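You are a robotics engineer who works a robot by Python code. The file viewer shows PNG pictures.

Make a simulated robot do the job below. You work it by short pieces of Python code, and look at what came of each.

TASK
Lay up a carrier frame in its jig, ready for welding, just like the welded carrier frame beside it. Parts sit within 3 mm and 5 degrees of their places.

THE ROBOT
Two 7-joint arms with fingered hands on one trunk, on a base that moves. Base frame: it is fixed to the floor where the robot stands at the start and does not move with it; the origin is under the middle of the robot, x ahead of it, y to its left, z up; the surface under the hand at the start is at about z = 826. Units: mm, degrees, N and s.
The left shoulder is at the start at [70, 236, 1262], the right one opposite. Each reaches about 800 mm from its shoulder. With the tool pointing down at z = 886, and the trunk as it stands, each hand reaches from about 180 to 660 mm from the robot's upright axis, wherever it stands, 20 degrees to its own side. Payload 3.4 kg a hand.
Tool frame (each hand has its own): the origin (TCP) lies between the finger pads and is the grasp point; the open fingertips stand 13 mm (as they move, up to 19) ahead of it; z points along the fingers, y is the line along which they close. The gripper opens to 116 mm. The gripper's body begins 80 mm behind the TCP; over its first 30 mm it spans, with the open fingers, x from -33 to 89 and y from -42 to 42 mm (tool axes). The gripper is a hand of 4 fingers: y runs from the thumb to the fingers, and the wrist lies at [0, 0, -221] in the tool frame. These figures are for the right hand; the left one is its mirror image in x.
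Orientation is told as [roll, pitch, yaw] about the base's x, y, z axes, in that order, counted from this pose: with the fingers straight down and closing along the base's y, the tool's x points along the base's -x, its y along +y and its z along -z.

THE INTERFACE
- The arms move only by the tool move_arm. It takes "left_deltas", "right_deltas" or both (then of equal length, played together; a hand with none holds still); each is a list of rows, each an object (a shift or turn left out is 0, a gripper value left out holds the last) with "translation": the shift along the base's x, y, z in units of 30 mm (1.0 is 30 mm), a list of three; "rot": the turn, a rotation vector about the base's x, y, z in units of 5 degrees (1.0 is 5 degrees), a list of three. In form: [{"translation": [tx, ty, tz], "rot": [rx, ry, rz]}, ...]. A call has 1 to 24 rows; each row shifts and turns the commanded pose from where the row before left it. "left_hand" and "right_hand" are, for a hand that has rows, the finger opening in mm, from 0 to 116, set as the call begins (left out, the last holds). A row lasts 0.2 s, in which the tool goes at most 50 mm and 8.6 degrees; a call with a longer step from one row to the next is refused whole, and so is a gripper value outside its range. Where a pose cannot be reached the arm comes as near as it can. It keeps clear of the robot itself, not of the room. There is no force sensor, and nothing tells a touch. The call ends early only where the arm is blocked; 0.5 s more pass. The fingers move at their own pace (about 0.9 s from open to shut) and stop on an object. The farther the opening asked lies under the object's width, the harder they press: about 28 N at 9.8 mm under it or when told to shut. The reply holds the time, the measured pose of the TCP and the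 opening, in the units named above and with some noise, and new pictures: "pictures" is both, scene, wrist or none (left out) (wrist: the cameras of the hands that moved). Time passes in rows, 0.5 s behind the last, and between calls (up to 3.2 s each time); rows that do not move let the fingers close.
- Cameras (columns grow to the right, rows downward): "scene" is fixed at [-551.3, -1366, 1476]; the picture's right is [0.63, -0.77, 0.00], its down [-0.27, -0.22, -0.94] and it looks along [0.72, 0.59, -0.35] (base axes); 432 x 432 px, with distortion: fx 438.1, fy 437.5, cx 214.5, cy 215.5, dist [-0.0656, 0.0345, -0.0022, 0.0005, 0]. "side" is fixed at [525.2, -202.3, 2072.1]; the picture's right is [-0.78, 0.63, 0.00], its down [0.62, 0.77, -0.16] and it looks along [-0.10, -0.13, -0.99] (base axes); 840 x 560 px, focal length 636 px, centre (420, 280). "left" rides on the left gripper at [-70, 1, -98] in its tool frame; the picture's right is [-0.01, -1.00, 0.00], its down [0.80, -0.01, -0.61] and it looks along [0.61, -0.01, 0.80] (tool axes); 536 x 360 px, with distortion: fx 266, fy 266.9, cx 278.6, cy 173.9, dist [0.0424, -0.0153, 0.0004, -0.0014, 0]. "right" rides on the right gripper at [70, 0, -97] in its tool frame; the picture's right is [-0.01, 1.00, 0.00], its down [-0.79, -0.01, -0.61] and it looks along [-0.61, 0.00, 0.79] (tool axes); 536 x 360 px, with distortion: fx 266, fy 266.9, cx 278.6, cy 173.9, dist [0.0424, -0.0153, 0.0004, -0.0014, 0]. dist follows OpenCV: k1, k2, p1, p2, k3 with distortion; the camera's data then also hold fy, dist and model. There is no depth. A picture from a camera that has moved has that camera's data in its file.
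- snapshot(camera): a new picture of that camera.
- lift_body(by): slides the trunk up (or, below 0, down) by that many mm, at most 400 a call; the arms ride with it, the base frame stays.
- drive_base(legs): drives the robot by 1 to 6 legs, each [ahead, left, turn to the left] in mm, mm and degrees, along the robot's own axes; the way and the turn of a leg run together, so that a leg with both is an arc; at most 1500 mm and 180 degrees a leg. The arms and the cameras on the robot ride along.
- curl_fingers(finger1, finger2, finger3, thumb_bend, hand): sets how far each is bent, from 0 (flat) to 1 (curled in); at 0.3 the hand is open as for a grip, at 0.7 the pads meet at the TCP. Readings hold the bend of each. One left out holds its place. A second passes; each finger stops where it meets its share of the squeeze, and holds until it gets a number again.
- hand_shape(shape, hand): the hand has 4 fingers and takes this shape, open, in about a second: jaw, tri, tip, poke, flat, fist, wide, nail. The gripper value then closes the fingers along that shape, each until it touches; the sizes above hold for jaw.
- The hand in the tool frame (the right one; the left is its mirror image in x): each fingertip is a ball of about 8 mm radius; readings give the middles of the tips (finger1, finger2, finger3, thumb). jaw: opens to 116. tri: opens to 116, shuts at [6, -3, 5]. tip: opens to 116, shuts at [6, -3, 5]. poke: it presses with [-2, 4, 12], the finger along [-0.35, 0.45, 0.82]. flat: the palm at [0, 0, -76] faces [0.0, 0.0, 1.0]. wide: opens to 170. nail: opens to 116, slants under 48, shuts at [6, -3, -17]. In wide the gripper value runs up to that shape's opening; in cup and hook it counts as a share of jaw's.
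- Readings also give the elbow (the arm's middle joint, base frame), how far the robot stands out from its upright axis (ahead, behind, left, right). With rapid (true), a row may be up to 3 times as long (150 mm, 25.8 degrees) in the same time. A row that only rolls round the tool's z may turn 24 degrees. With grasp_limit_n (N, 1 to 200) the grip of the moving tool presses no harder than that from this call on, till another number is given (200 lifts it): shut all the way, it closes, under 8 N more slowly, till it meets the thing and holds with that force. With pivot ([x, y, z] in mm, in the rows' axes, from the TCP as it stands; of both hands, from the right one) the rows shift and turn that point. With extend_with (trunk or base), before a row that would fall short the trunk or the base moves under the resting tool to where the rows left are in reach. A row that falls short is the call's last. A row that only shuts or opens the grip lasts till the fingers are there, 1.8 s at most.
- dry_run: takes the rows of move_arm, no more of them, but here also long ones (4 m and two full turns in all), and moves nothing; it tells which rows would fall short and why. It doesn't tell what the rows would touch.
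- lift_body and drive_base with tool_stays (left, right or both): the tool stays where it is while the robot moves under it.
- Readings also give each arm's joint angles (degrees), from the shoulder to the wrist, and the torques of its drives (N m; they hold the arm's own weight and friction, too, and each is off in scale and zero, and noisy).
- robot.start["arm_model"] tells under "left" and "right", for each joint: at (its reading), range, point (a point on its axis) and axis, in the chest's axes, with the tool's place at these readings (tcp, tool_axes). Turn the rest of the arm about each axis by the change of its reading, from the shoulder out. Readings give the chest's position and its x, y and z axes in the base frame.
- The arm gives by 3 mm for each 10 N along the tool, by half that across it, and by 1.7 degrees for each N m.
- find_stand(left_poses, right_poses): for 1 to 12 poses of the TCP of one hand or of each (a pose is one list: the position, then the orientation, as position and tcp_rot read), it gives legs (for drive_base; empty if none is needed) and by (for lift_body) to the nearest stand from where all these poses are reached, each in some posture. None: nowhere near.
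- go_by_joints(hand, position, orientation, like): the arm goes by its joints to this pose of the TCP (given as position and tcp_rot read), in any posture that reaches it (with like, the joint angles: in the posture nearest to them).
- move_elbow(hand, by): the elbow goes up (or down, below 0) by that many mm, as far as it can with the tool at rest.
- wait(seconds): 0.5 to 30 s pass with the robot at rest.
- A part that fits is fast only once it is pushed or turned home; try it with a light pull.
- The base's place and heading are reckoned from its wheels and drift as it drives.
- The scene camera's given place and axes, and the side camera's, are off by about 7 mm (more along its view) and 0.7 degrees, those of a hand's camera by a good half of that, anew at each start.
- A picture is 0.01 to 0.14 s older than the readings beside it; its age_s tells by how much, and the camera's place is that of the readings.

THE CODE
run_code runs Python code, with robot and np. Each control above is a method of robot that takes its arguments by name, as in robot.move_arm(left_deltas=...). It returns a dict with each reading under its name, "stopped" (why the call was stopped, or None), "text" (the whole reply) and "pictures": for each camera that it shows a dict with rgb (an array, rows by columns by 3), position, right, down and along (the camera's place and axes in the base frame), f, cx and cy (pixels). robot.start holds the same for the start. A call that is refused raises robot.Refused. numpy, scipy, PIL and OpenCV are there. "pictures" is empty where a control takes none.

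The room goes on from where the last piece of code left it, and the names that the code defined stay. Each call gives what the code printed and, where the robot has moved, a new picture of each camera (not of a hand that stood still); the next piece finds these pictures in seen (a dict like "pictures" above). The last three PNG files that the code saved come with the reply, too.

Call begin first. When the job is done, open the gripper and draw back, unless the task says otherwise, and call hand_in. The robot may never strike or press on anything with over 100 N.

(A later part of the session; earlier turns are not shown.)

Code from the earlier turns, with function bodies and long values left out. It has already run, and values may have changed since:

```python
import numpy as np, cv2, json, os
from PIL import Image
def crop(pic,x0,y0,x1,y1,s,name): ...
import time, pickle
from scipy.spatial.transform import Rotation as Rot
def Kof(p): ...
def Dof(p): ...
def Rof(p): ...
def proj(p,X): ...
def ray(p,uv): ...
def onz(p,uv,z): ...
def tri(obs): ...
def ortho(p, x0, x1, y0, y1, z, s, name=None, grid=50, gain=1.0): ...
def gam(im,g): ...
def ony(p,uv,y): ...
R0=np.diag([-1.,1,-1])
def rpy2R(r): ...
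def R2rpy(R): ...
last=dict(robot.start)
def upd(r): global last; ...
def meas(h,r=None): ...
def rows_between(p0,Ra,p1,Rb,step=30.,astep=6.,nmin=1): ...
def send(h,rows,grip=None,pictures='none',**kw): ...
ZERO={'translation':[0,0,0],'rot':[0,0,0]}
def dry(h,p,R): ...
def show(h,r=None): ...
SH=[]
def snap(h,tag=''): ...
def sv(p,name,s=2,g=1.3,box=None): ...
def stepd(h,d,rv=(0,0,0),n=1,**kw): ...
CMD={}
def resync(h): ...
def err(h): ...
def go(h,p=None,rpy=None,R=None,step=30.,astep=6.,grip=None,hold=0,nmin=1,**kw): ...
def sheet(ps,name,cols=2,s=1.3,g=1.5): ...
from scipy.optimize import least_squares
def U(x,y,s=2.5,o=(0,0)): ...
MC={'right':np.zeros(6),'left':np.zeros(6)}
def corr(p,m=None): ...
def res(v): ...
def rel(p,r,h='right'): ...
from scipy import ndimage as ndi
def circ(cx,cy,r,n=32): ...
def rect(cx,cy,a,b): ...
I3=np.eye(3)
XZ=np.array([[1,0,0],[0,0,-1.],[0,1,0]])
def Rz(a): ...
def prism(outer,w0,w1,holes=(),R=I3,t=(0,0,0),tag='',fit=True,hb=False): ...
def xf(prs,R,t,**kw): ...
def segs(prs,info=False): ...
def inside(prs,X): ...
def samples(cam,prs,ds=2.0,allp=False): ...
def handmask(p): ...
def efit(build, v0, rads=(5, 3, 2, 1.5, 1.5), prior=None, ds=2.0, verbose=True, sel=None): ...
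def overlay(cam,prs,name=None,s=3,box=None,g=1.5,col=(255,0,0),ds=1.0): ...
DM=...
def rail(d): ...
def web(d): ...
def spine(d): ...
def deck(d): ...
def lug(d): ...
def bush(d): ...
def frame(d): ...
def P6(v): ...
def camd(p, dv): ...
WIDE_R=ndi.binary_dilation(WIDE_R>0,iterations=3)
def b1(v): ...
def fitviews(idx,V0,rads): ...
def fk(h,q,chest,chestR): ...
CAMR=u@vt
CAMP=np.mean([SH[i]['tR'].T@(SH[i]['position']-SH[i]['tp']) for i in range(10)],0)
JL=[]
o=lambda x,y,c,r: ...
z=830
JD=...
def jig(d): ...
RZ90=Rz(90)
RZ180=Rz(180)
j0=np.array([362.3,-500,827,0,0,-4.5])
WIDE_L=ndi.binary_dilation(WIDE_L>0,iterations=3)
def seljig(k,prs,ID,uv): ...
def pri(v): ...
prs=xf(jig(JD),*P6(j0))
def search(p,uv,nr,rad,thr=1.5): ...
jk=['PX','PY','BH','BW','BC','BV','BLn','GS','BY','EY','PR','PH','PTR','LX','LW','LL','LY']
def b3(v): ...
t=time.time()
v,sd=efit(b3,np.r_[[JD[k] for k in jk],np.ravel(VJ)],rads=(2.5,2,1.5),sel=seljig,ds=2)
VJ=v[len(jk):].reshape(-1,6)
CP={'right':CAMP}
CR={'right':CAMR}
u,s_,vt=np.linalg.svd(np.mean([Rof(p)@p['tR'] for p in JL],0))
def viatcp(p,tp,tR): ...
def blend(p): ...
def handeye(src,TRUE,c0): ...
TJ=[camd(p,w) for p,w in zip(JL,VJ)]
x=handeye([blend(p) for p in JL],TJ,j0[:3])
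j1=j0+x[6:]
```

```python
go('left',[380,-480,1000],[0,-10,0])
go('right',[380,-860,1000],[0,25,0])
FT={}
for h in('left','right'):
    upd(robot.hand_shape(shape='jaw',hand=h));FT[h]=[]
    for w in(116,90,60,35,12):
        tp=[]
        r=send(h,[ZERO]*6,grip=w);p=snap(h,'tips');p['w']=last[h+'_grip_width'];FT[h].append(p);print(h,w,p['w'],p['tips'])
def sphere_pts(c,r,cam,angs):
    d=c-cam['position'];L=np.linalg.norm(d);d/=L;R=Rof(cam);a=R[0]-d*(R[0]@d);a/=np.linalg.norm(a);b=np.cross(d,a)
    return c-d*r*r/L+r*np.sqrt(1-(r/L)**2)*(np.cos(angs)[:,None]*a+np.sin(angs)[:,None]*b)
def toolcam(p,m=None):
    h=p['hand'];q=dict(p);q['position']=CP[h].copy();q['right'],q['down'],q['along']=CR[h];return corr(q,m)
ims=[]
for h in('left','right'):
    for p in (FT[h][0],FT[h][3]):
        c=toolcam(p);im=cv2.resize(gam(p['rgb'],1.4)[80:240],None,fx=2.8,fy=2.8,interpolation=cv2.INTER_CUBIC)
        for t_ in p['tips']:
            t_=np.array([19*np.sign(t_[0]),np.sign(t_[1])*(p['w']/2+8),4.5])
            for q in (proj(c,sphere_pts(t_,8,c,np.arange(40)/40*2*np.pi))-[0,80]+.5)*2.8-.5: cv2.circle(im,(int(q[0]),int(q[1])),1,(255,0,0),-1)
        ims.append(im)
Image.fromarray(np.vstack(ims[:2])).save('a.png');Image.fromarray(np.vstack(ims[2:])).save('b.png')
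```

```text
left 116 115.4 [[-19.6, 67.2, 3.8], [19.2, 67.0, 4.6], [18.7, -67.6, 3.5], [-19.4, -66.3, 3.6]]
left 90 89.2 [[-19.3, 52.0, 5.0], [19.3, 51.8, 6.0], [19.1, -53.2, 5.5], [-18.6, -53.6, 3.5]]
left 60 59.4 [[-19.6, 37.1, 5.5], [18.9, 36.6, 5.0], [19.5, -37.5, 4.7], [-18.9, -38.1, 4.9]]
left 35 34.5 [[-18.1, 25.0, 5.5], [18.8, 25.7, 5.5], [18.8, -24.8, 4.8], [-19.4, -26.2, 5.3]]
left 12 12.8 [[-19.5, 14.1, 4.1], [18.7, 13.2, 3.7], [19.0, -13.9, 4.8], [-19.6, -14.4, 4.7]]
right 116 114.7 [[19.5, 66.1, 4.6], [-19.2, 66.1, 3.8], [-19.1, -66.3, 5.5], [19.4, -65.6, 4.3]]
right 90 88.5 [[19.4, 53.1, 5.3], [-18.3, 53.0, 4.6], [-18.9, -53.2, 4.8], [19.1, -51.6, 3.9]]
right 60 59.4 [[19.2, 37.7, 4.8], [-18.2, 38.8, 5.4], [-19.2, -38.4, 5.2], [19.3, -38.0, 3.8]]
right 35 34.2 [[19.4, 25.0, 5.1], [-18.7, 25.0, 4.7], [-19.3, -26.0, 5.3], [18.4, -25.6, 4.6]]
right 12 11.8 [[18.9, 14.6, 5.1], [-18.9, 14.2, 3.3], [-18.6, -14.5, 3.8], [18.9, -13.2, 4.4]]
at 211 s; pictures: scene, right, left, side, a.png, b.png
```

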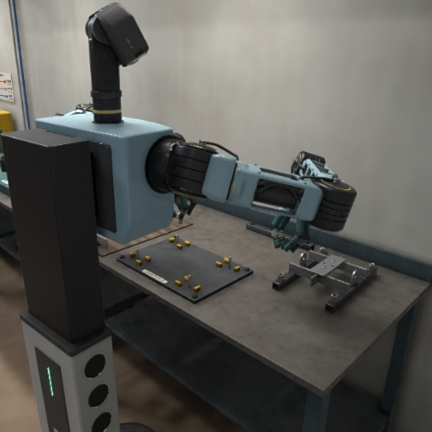

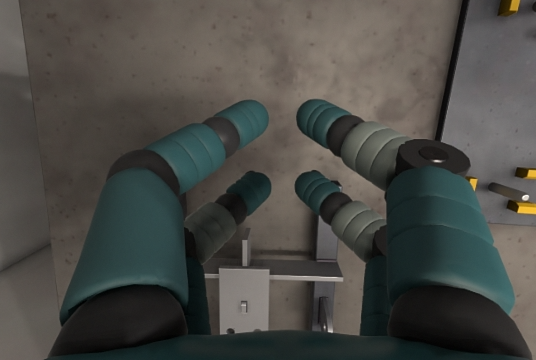

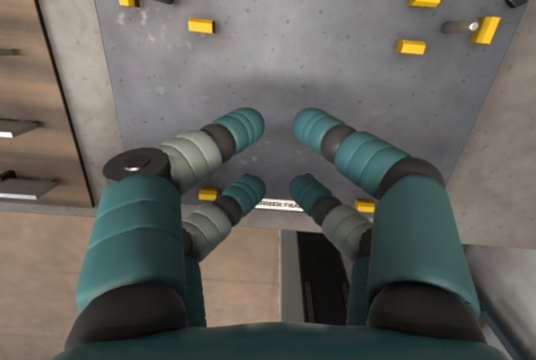

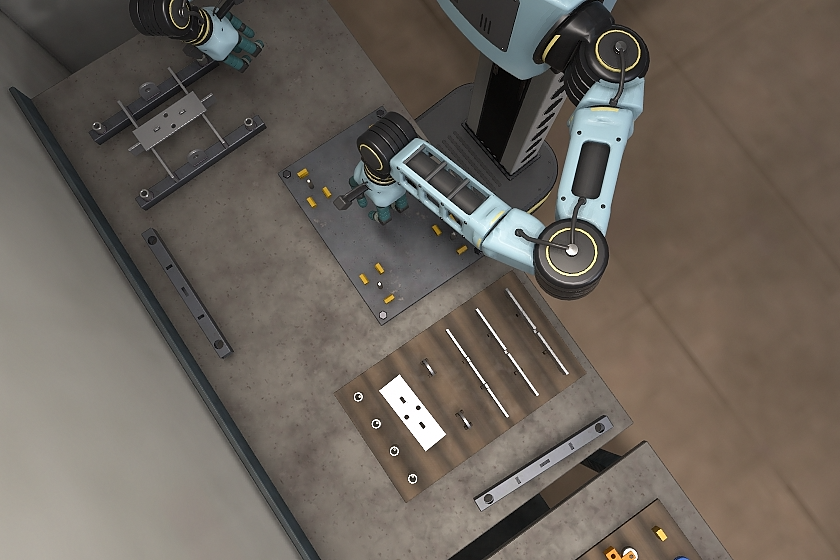

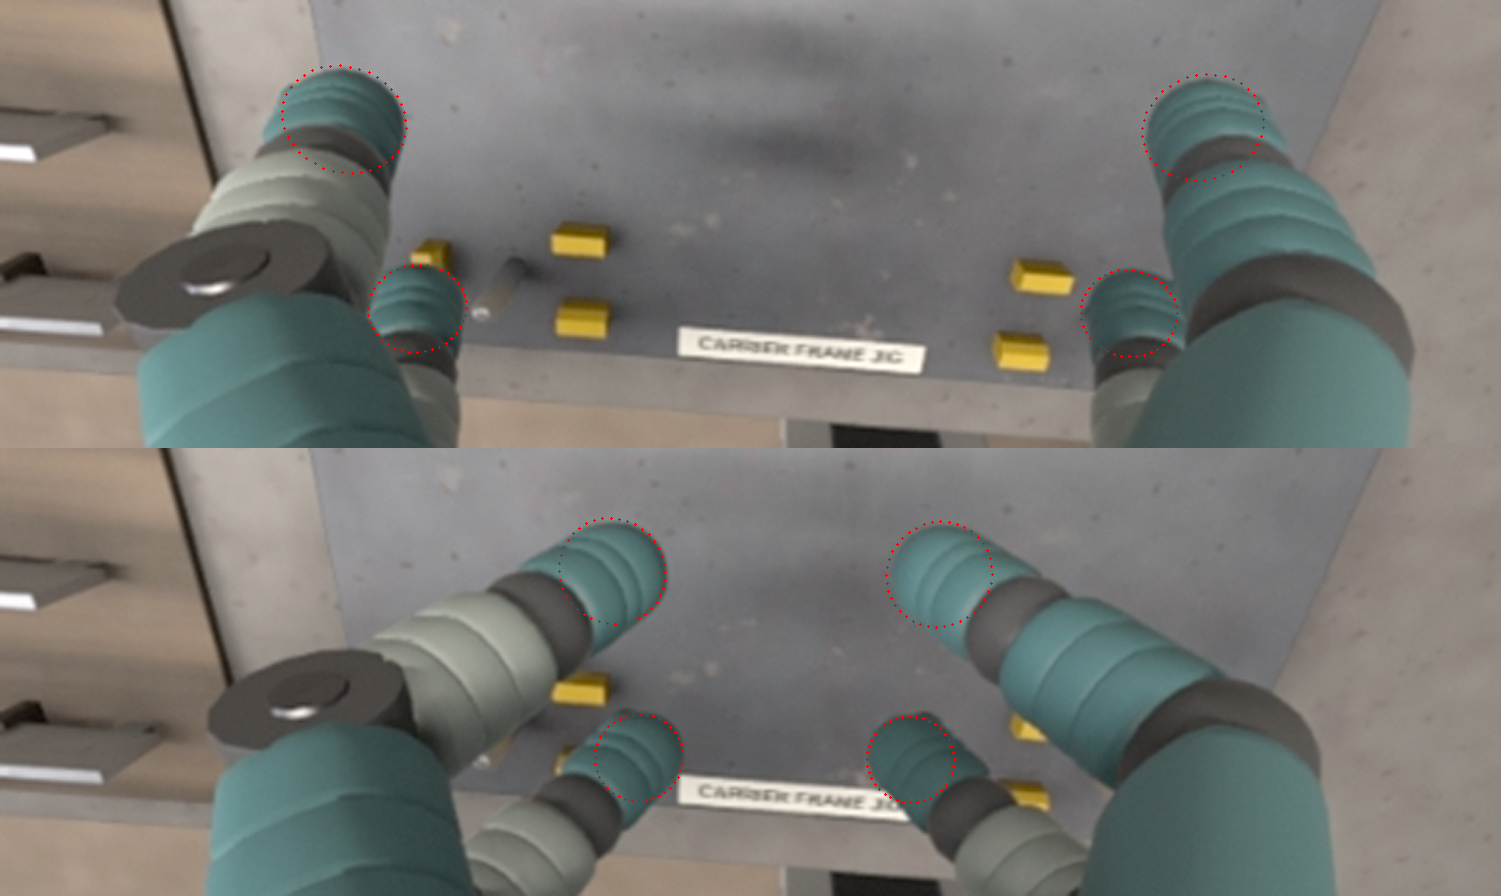

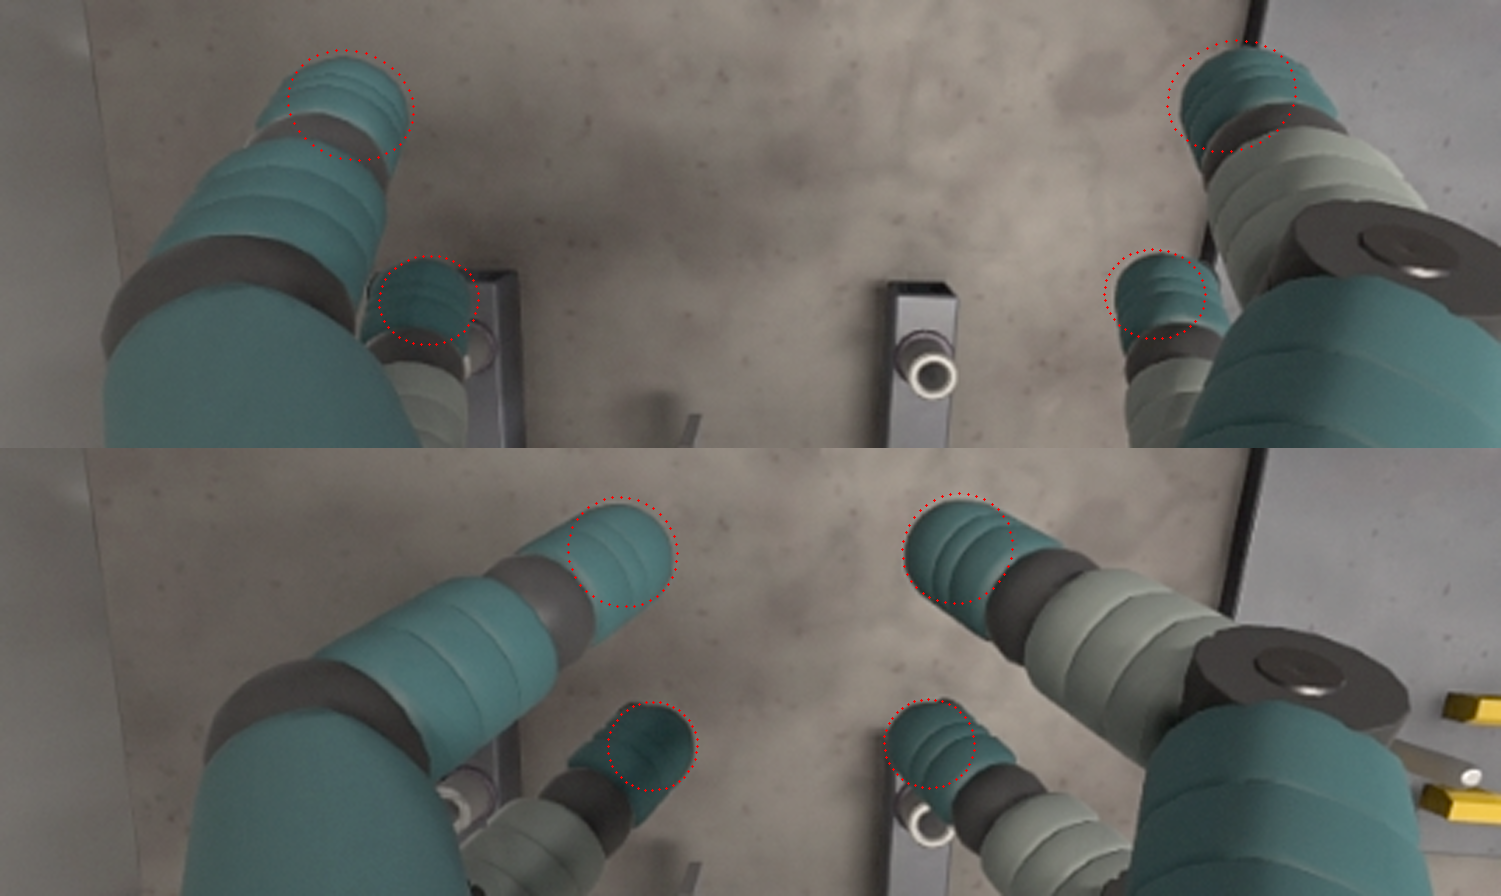

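```python
c8,c9=corr(SH[8]),corr(SH[9])
print('ledge foot',tri([(c8,U(398,573)),(c9,U(598,698))]),onz(c8,[U(398,573),U(940,575)],821),onz(c9,[U(598,698),U(1085,602)],821))
print('ledge top',tri([(c8,U(381,652)),(c9,U(594,773))]))
print('rail end',onz(c8,[U(945,588),U(977,583)],846))
go('left',[350,-300,1020],[0,0,0])
upd(robot.hand_shape(shape='wide',hand='right'))
go('right',[480,-760,1000],[0,0,0])
print(dry('right',[570,-640,960],rpy2R([0,0,0])))
go('right',[560,-660,960],[0,0,0]);show('right');a=snap('right','railB');sv(a,'a.png',2.5,1.5)
go('right',[540,-740,950],[0,-10,45]);show('right');b=snap('right','railB');sv(b,'b.png',2.5,1.5)
```

```text
ledge foot (array([  781.21763278, -1158.60444114,   823.72705408]), [array([-0.1,  0.2]), array([ 0. , -0.2])]) [[  787.40424205 -1161.52174858   821.        ]
 [  802.08830959  -743.35440755   821.        ]] [[  787.48504698 -1163.70557561   821.        ]
 [  817.51945197  -791.36757097   821.        ]]
ledge top (array([  784.14254528, -1157.48366722,   880.23500079]), [array([ 0.1, -0.3]), array([-0.1,  0.3])])
rail end [[ 761.29585805 -756.83085585  846.        ]
 [ 751.38611711 -737.74776181  846.        ]]
every row is in reach
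right fingertips at the last pose, as now bent (base frame): [[552.0, -550.0, 970.0], [590.0, -548.0, 970.0], [590.0, -733.0, 972.0], [552.0, -734.0, 972.0]]
right [560.0, -658.0, 960.0] [-0.3, 0.3, 0.0] grip 167.0 q [76.1, 8.4, -79.2, 52.1, -106.3, 88.6, 132.7] elb [316.0, -842.2, 1200.4] chest [-17.9, -592.8, 1260.3]
right [541.2, -738.2, 949.6] [0.1, -9.9, 44.9] grip 167.1 q [71.5, 34.6, -79.2, 81.2, -105.2, 77.7, 90.4] elb [279.1, -963.3, 1189.8] chest [-18.2, -593.9, 1259.8]
at 221 s; pictures: scene, right, left, side, a.png, b.png
```

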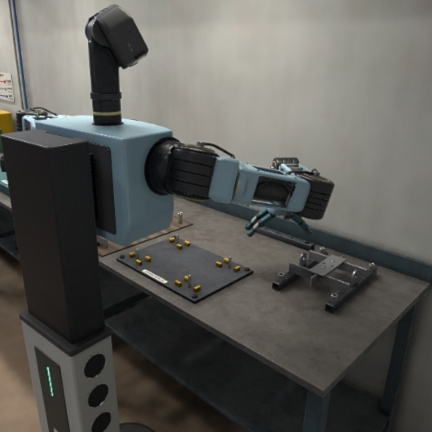

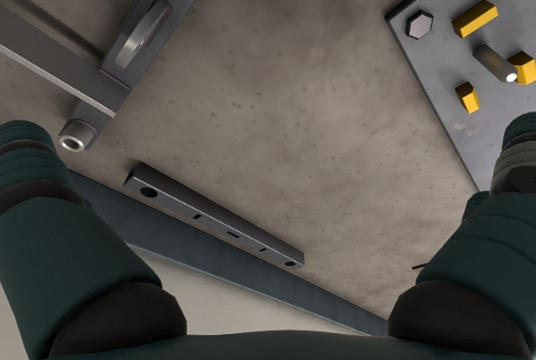

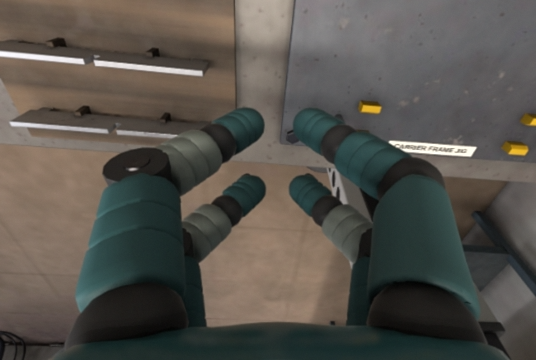

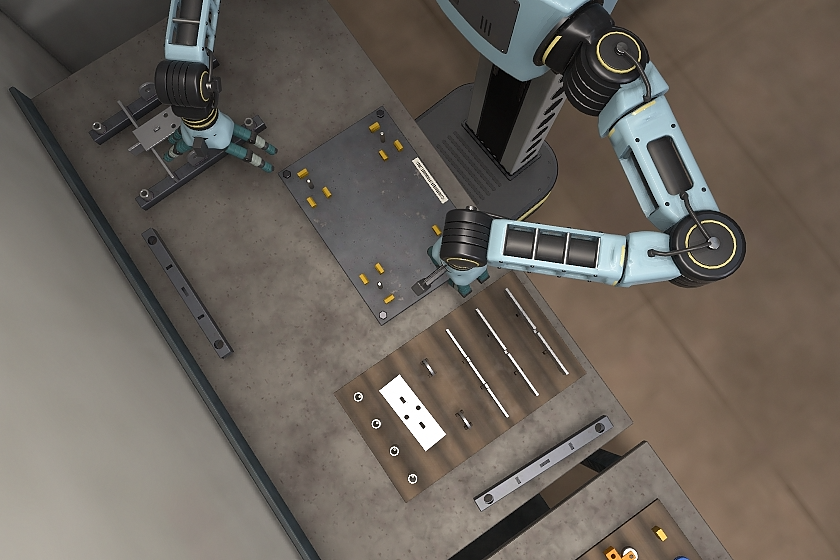

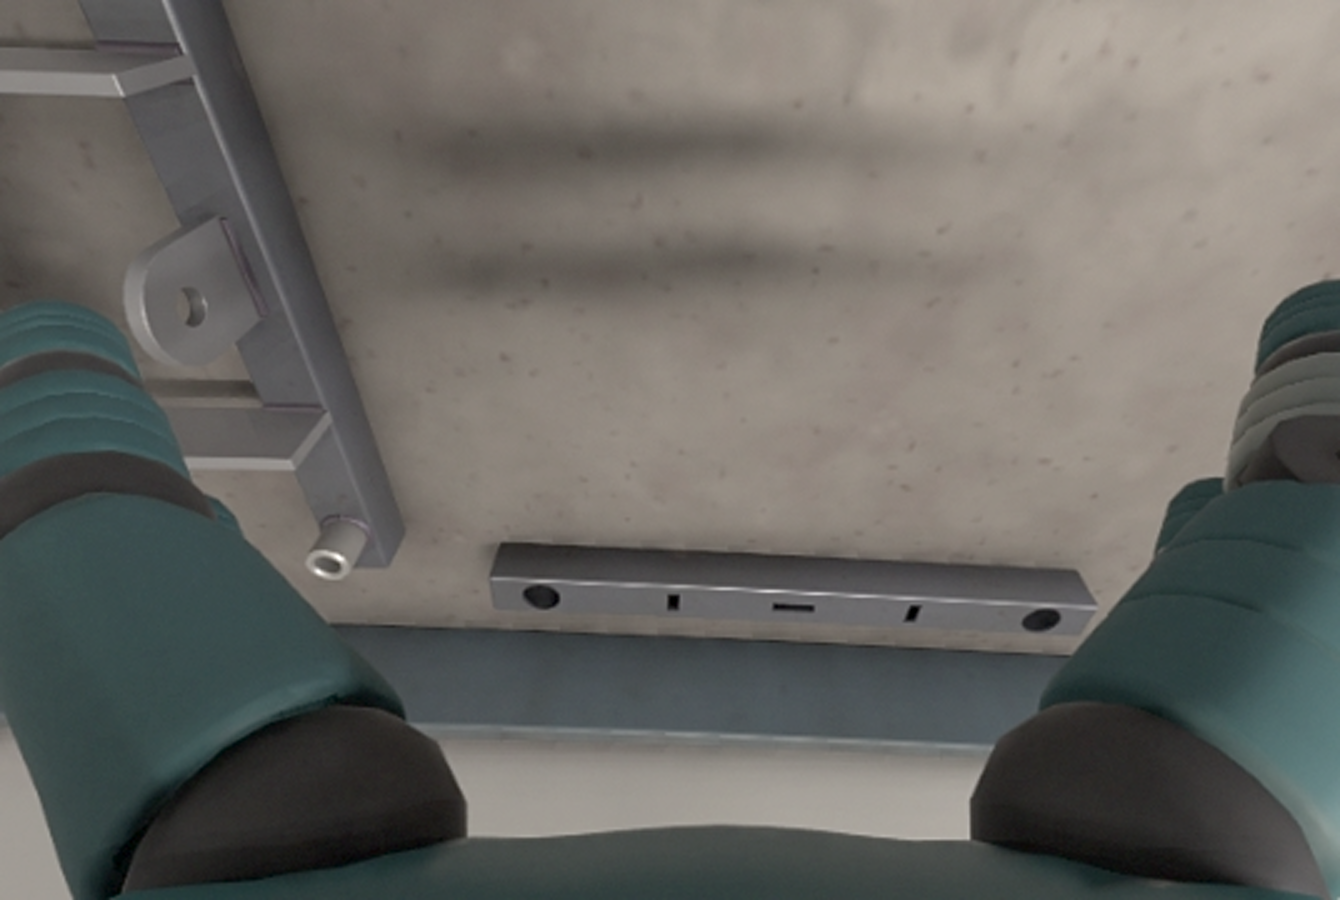

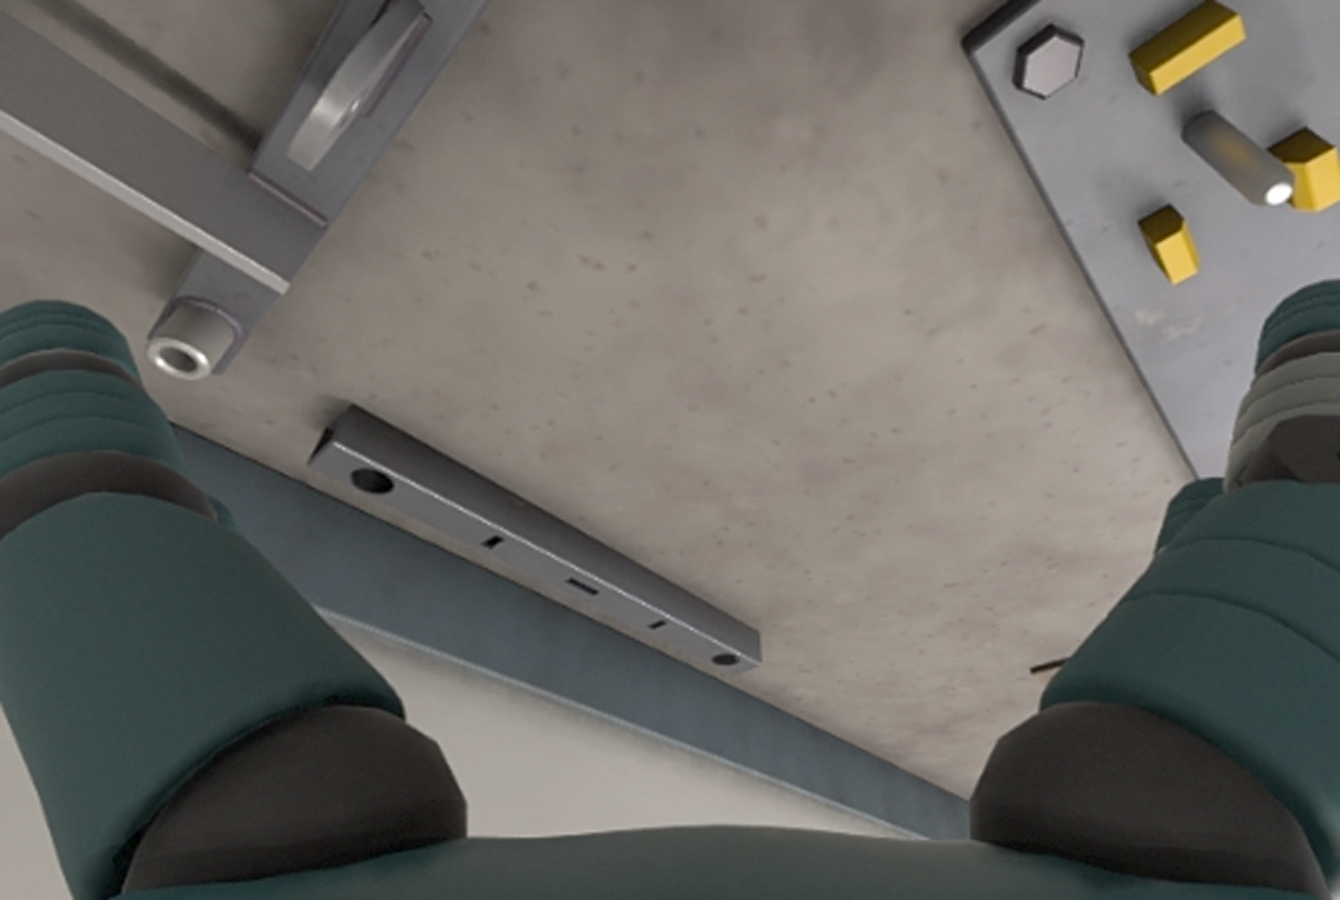

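```python
ca,cb=corr(blend(a)),corr(blend(b))
print(tri([(ca,U(541,597)),(cb,U(371,481))]),tri([(ca,U(1041,619)),(cb,U(725,659))]))
print('ledge',onz(ca,[U(340,624),U(800,643),U(1050,654)],821.5).round(),onz(ca,[U(800,738),U(800,745)],881).round())
go('right',[430,-800,1000],[0,0,85])
go('left',[340,-330,1030],[0,0,0])
def drive(legs,**kw):
    b0={h:CMD[h][0]-meas(h)[0] for h in CMD}
    r=upd(robot.drive_base(legs=legs,**kw));upd(robot.wait(seconds=1));resync('left');resync('right')
    print(r['robot x, y, heading'],r['stopped'],r['chest position']);return r
drive([[0,200,0],[170,0,0]]);show('right');show('left')
```

```text
(array([ 754.8128667 , -740.01520907,  846.03701204]), [array([ 0.1, -0.4]), array([-0.3,  0.3])]) (array([ 774.04878983, -489.92189698,  845.56346516]), [array([ 0., -0.]), array([-0.,  0.])])
ledge [[ 807. -867.  822.]
 [ 828. -604.  822.]
 [ 838. -456.  822.]] [[ 824. -611.  881.]
 [ 830. -611.  881.]]
[149.1, -390.1, 0.1] None [152.5, -394.8, 1264.5]
right [599.6, -599.6, 1000.7] [0.0, 0.2, 84.9] grip 167.3 q [76.2, 53.1, -81.4, 108.7, -98.7, 90.3, 60.1] elb [397.7, -830.4, 1225.8] chest [150.6, -393.1, 1267.0]
left [508.1, -129.2, 1029.1] [-0.1, -0.1, 0.1] grip 12.8 q [96.3, 77.0, -99.5, 131.9, -91.3, 86.5, -35.0] elb [306.2, 102.5, 1271.0] chest [150.6, -393.1, 1267.0]
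at 229 s; pictures: scene, right, left, side
```

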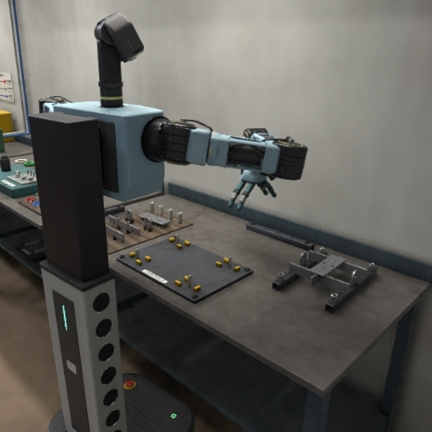

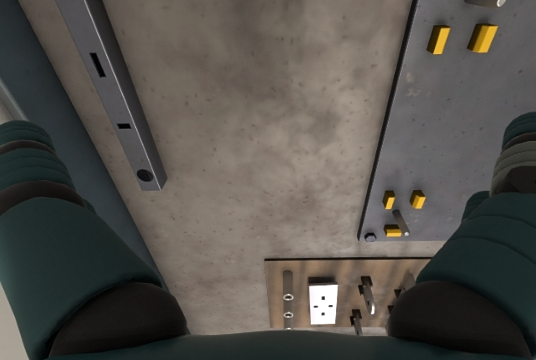

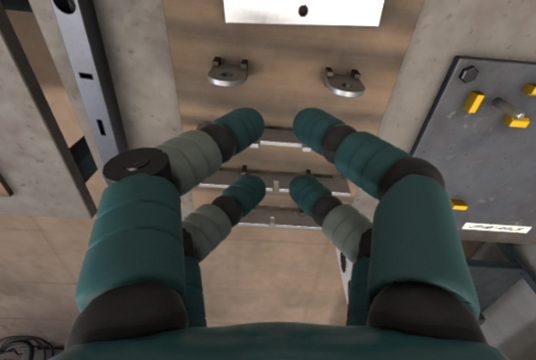

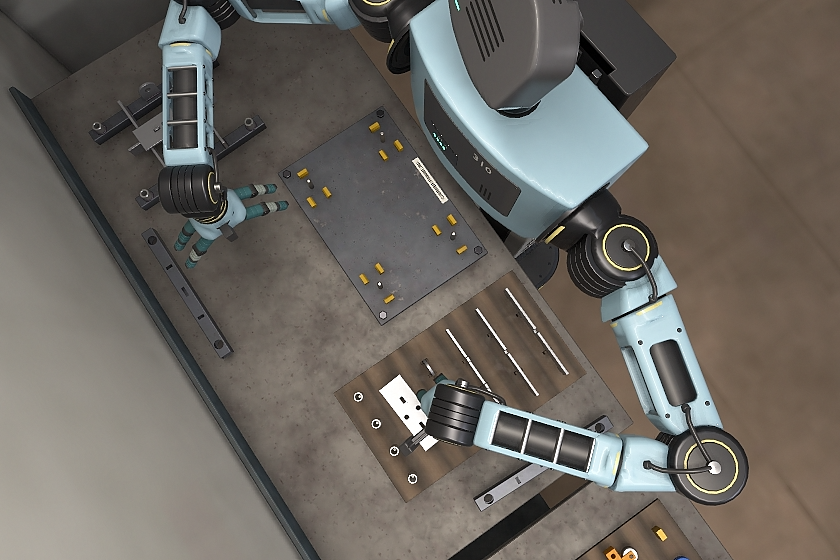

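```python
def colmask(p):
    im=cv2.GaussianBlur(p['rgb'],(0,0),1.2).astype(float)+4
    m=((im[...,1]/im[...,0]>1.2)&(im[...,1]>im[...,2]*0.94))
    m=ndi.binary_opening(m,iterations=2);return ndi.binary_dilation(m,iterations=3)
def geomask(p):
    c=toolcam(p);m=np.zeros((360,536),np.uint8);an=np.arange(24)/24*2*np.pi
    for T in p['tips']:
        T=np.array([19*np.sign(T[0]),T[1],T[2]]);s=np.sign(T[1]);y=abs(T[1])
        K=np.array([T[0],s*np.interp(y,[8,25,66,93],[39,44,50,60]),np.interp(y,[8,25,66,93],[-40,-43,-47,-52])]);B=np.array([T[0],s*29,-80])
        for (a,ra),(b,rb) in(((T,9),(K,15.5)),((K,16),(B,16))):
            pts=proj(c,np.vstack([sphere_pts(a,ra,c,an),sphere_pts(b,rb,c,an)]));pts=pts[pts[:,0]>-5e3]
            if len(pts)>2: cv2.fillConvexPoly(m,cv2.convexHull(pts.astype(np.int32)),1)
    return ndi.binary_dilation(m>0,iterations=2)
def palm(h):
    W=(WIDE_R if h=='right' else WIDE_L).copy();W[:270]=0;return W
def shot(h,tag=''):
    p=snap(h,tag);p['mask']=colmask(p)|geomask(p)|palm(h);p['cmd']=[CMD[h][0].copy(),CMD[h][1].copy()]
    c=corr(blend(p));c['raw']=p;return c
def Rt(yaw,tiltx=0,tilty=0,ref=-4.5): # tool yaw, leaned about the bench's axes
    return Rz(ref)@Rot.from_euler('xy',[tiltx,tilty],degrees=True).as_matrix()@Rz(yaw-ref)@R0
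upd(robot.hand_shape(shape='jaw',hand='right'));send('right',[ZERO]*3,grip=70)
print(dry('right',[765,-615,838],Rt(85.5,0,-10))[:150])
go('right',[720,-680,980],R=Rt(85.5,0,-20));c1=shot('right');print(err('right'))
go('right',[745,-640,920],R=Rt(85.5,0,-10));c2=shot('right');print(err('right'));show('right')
def fitpart(cams,part,v0,free=(0,1,2,5),rads=(6,4,2.5,1.5),extra=[],campri=(0.5,0.08),sel=None,ds=1.5):
    v0=np.array(v0,float);free=list(free);n=len(free)
    def pose(v): w=v0.copy();w[free]=v[:n];return w
    def b(v):
        prs=xf(part,*P6(pose(v)))+extra;return [(camd(c,d),prs) for c,d in zip(cams,v[n:].reshape(-1,6))]
    W=np.tile(np.r_[[1/campri[0]]*3,[1/campri[1]]*3],len(cams))*.8
    v,sd=efit(b,np.r_[v0[free],np.zeros(6*len(cams))],rads=rads,prior=lambda v:v[n:]*W,sel=sel,ds=ds)
    print('pose',pose(v).round(2),'sd',sd[:n].round(2));return pose(v),b(v)
rb,B=fitpart([c1,c2],rail(DM),[764.4,-615,821.5,0,0,85.6],rads=(12,8,5,3,2,1.5))
overlay(*B[0],'a.png',2.5);overlay(*B[1],'b.png',2.5)
im=c2['rgb'].copy();im[c2['mask']]//=3;Image.fromarray(gam(im,1.5)).save('c.png')
```

```text
every row is in reach
right fingertips at the last pose, as now bent (base frame): [[723.0, -630.0, 825.0], [726.0, -592.0, 825.0], [810.0, -599.0, 84
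(array([ 1.5, -0.7, -0.6]), array([-0.08436142,  0.2070825 ,  0.19982521]))
(array([ 2.1, -1.6, -0.7]), array([-0.09193962,  0.10745744,  0.09991268]))
right [747.1, -641.6, 919.3] [-9.9, 0.1, 85.6] grip 70.3 q [71.0, 38.0, -82.6, 70.8, -109.1, 73.0, 38.6] elb [438.5, -773.1, 1193.6] chest [150.9, -393.6, 1265.1]
n [646, 853] rms 0.263
pose [ 764.6  -612.85  820.1     0.      0.     85.71] sd [0.42 0.41 0.48 0.06]
at 235 s; pictures: scene, right, side, a.png, b.png, c.png
```

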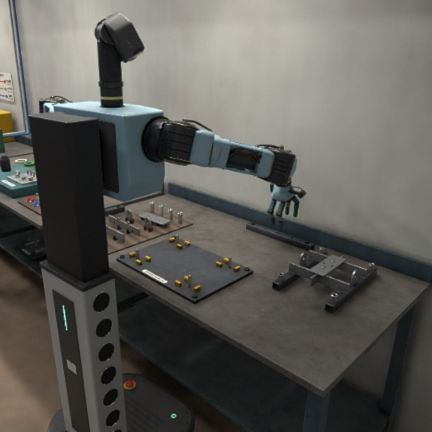

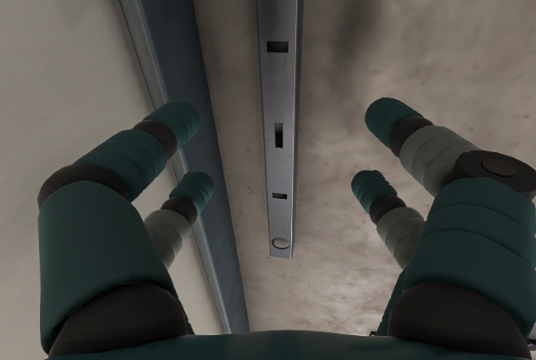

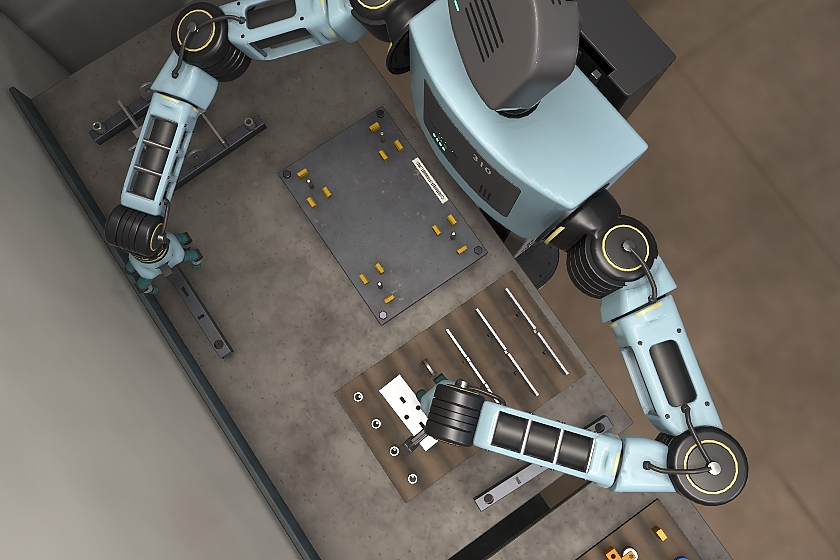

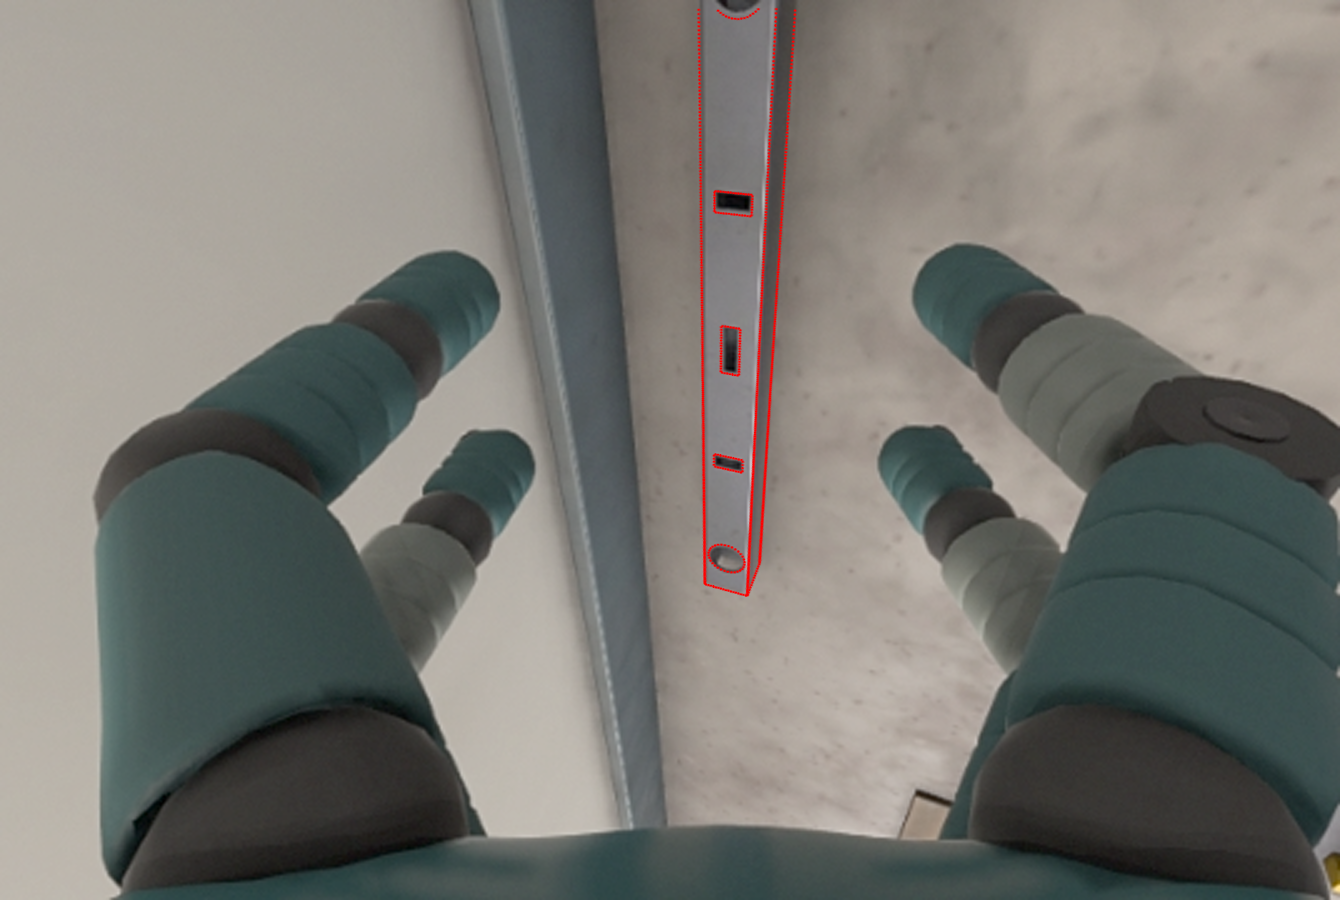

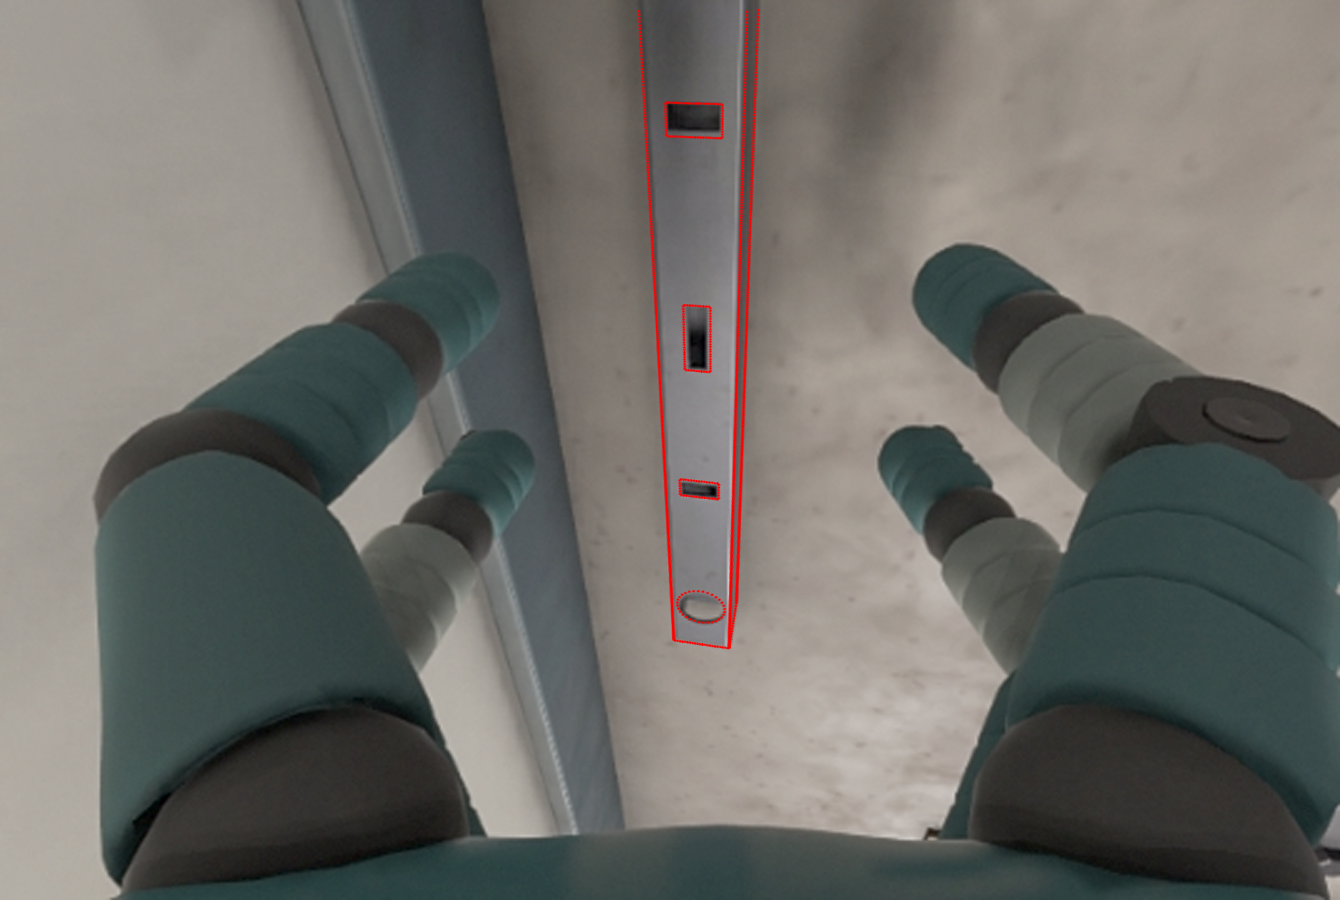

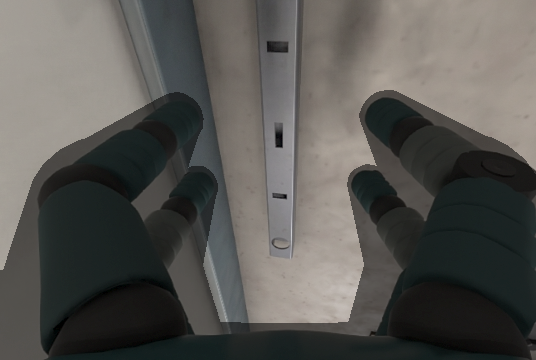

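```python
def tcpof(c):
    h=c['hand'];T=toolcam(c['raw'] if 'raw' in c else c);R=Rof(c).T@Rof(T);return c['position']-R@T['position'],R
def trim(h,cs,g=1.0):
    e=np.mean([tcpof(c)[0]-c['cmd'][0] for c in cs],0);CMD[h][0]=CMD[h][0]+g*e
    ea=np.mean([Rot.from_matrix(tcpof(c)[1]@c['cmd'][1].T).as_rotvec() for c in cs],0);CMD[h][1]=Rot.from_rotvec(g*ea).as_matrix()@CMD[h][1]
    print('trim',h,e.round(2),np.degrees(ea).round(2))
trim('right',[B[0][0],B[1][0]])
Rg=Rt(85.7,0,-8,ref=-4.3);pg=np.array([rb[0],rb[1],835])-4.5*Rg[:,2]
go('right',pg-45*Rg[:,2],R=Rg,grip=42,hold=2,step=20)
go('right',pg,step=8);c3=shot('right');print(err('right'),last['right_joint torques'])
overlay(c3,xf(rail(DM),*P6(rb)),'a.png',2.5);None
```

```text
trim right [ 2.   -1.26 -0.5 ] [-0.07  0.03  0.15]
(array([-0.27819332,  0.00409234, -0.85620631]), array([ 9.22206173e-02, -1.07216359e-01, -8.72664626e-05])) [11.92, 1.12, 4.43, 1.35, -0.12, -0.11, 0.04]
at 239 s; pictures: scene, right, side, a.png
```

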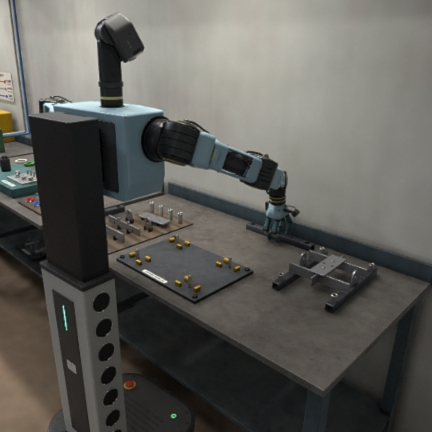

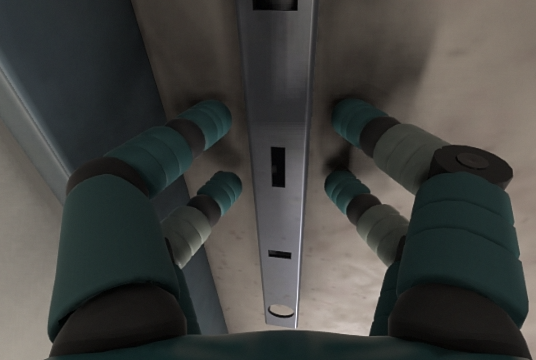

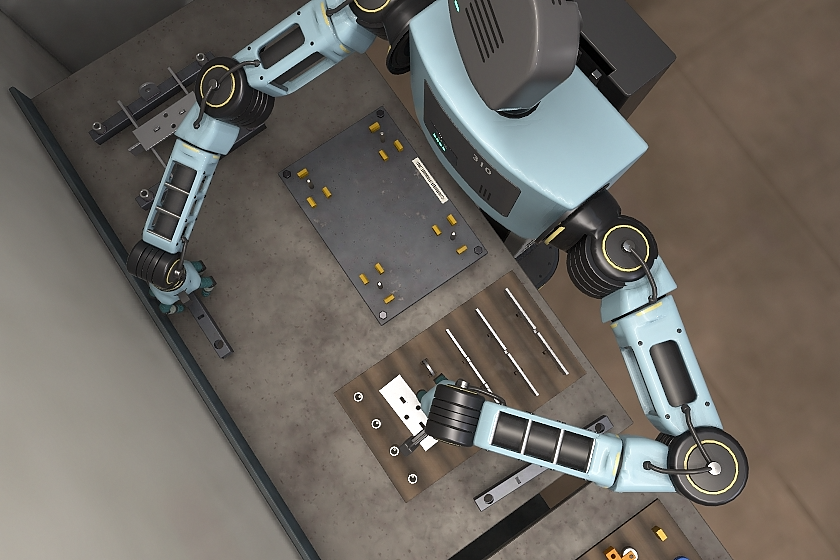

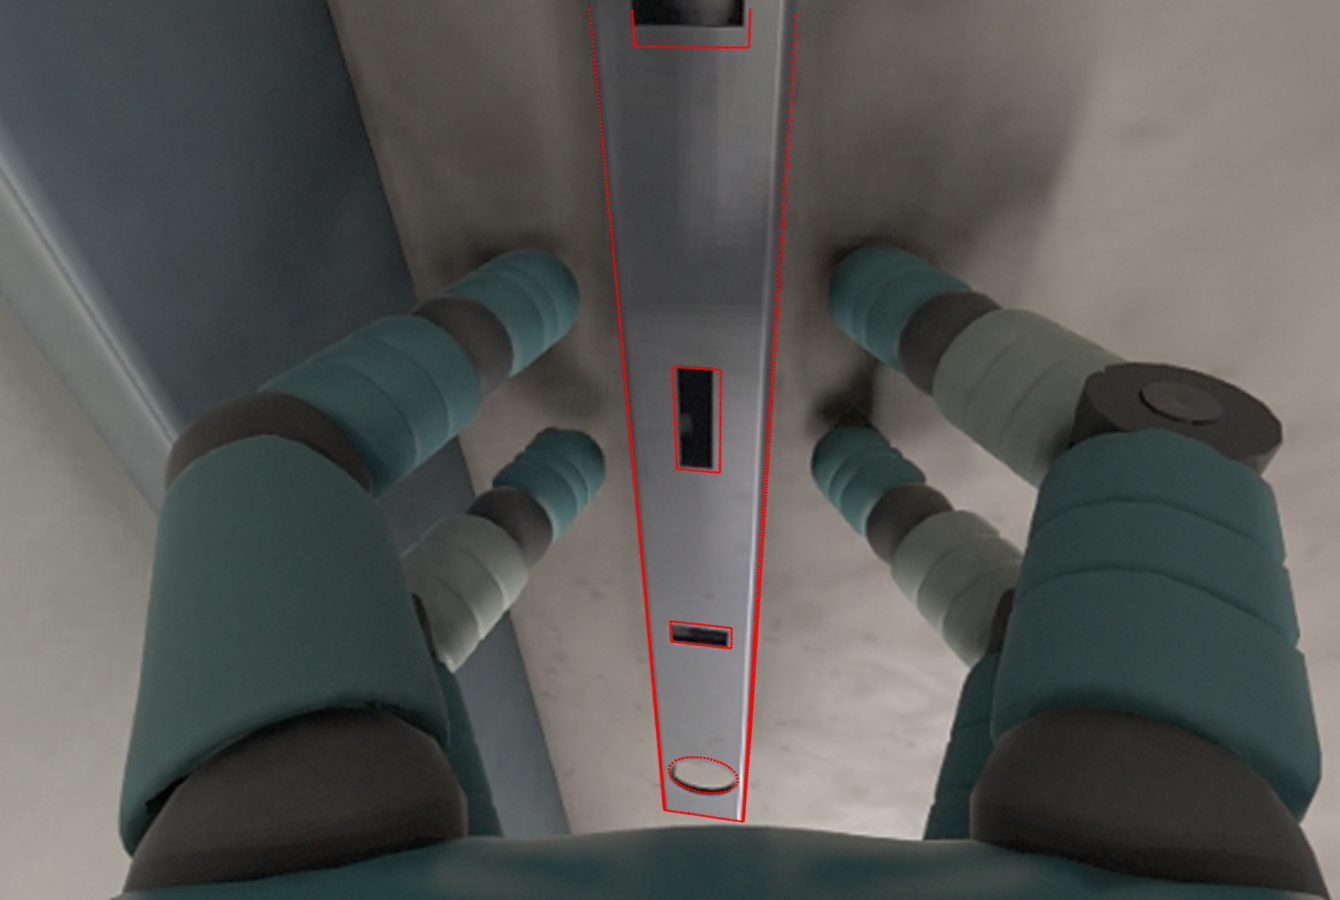

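```python
rk=['SA','SB','LA','LB','HR','RW','WS']
DM.update(SA=6.2,SB=13.2,LA=21.2,LB=6.2,HR=9.6)
cs=[c1,c2,c3]
def b4(v):
    prs=xf(rail(dict(DM,**dict(zip(rk,v[:7])))),*P6(rb));return [(camd(c,d),prs) for c,d in zip(cs,v[7:].reshape(-1,6))]
W=np.tile(np.r_[[1/.7]*3,[1/.1]*3],3)*.8
v,sd=efit(b4,np.r_[[DM[k] for k in rk],np.zeros(18)],rads=(4,3,2,1.5),prior=lambda v:v[7:]*W,ds=1);print(dict(zip(rk,v[:7].round(2))),sd[:7].round(2),v[7:].round(1))
overlay(*b4(v)[2],'a.png',4,(200,0,360,340))
r=send('right',[ZERO]*6,grip=0);print(r['right_grip_width'],r['right_fingertips'],err('right'))
go('right',pg+[0,0,20],step=5);c4=shot('right');print(last['right_grip_width'],last['right_joint torques'],err('right'))
sv(c4,'b.png',2)
```

```text
n [950, 1272, 1117] rms 0.230
{'SA': np.float64(6.03), 'SB': np.float64(13.16), 'LA': np.float64(21.11), 'LB': np.float64(5.9), 'HR': np.float64(8.84), 'RW': np.float64(24.27), 'WS': np.float64(120.83)} [0.09 0.1  0.13 0.07 0.14 0.04 0.17] [ 0.   0.1 -0.   0.  -0.1 -0.  -0.4  0.5 -0.7 -0.  -0.2  0.1 -0.3  1.2
 -0.8 -0.1 -0.1 -0. ]
20.8 [[19.1, 17.9, 5.3], [-19.2, 17.9, 4.1], [-18.5, -17.5, 3.8], [19.3, -15.7, 4.4]] (array([-0.37819332,  0.00409234, -1.05620631]), array([ 9.97185134e-02, -7.49787268e-03,  1.46717277e-14]))
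20.8 [13.72, 0.45, 5.99, 1.58, -0.2, -0.26, 0.02] (array([-2.07819332,  0.80409234,  0.34379369]), array([ 9.22206173e-02, -1.07216359e-01, -8.72664626e-05]))
at 243 s; pictures: scene, right, side, a.png, b.png
```

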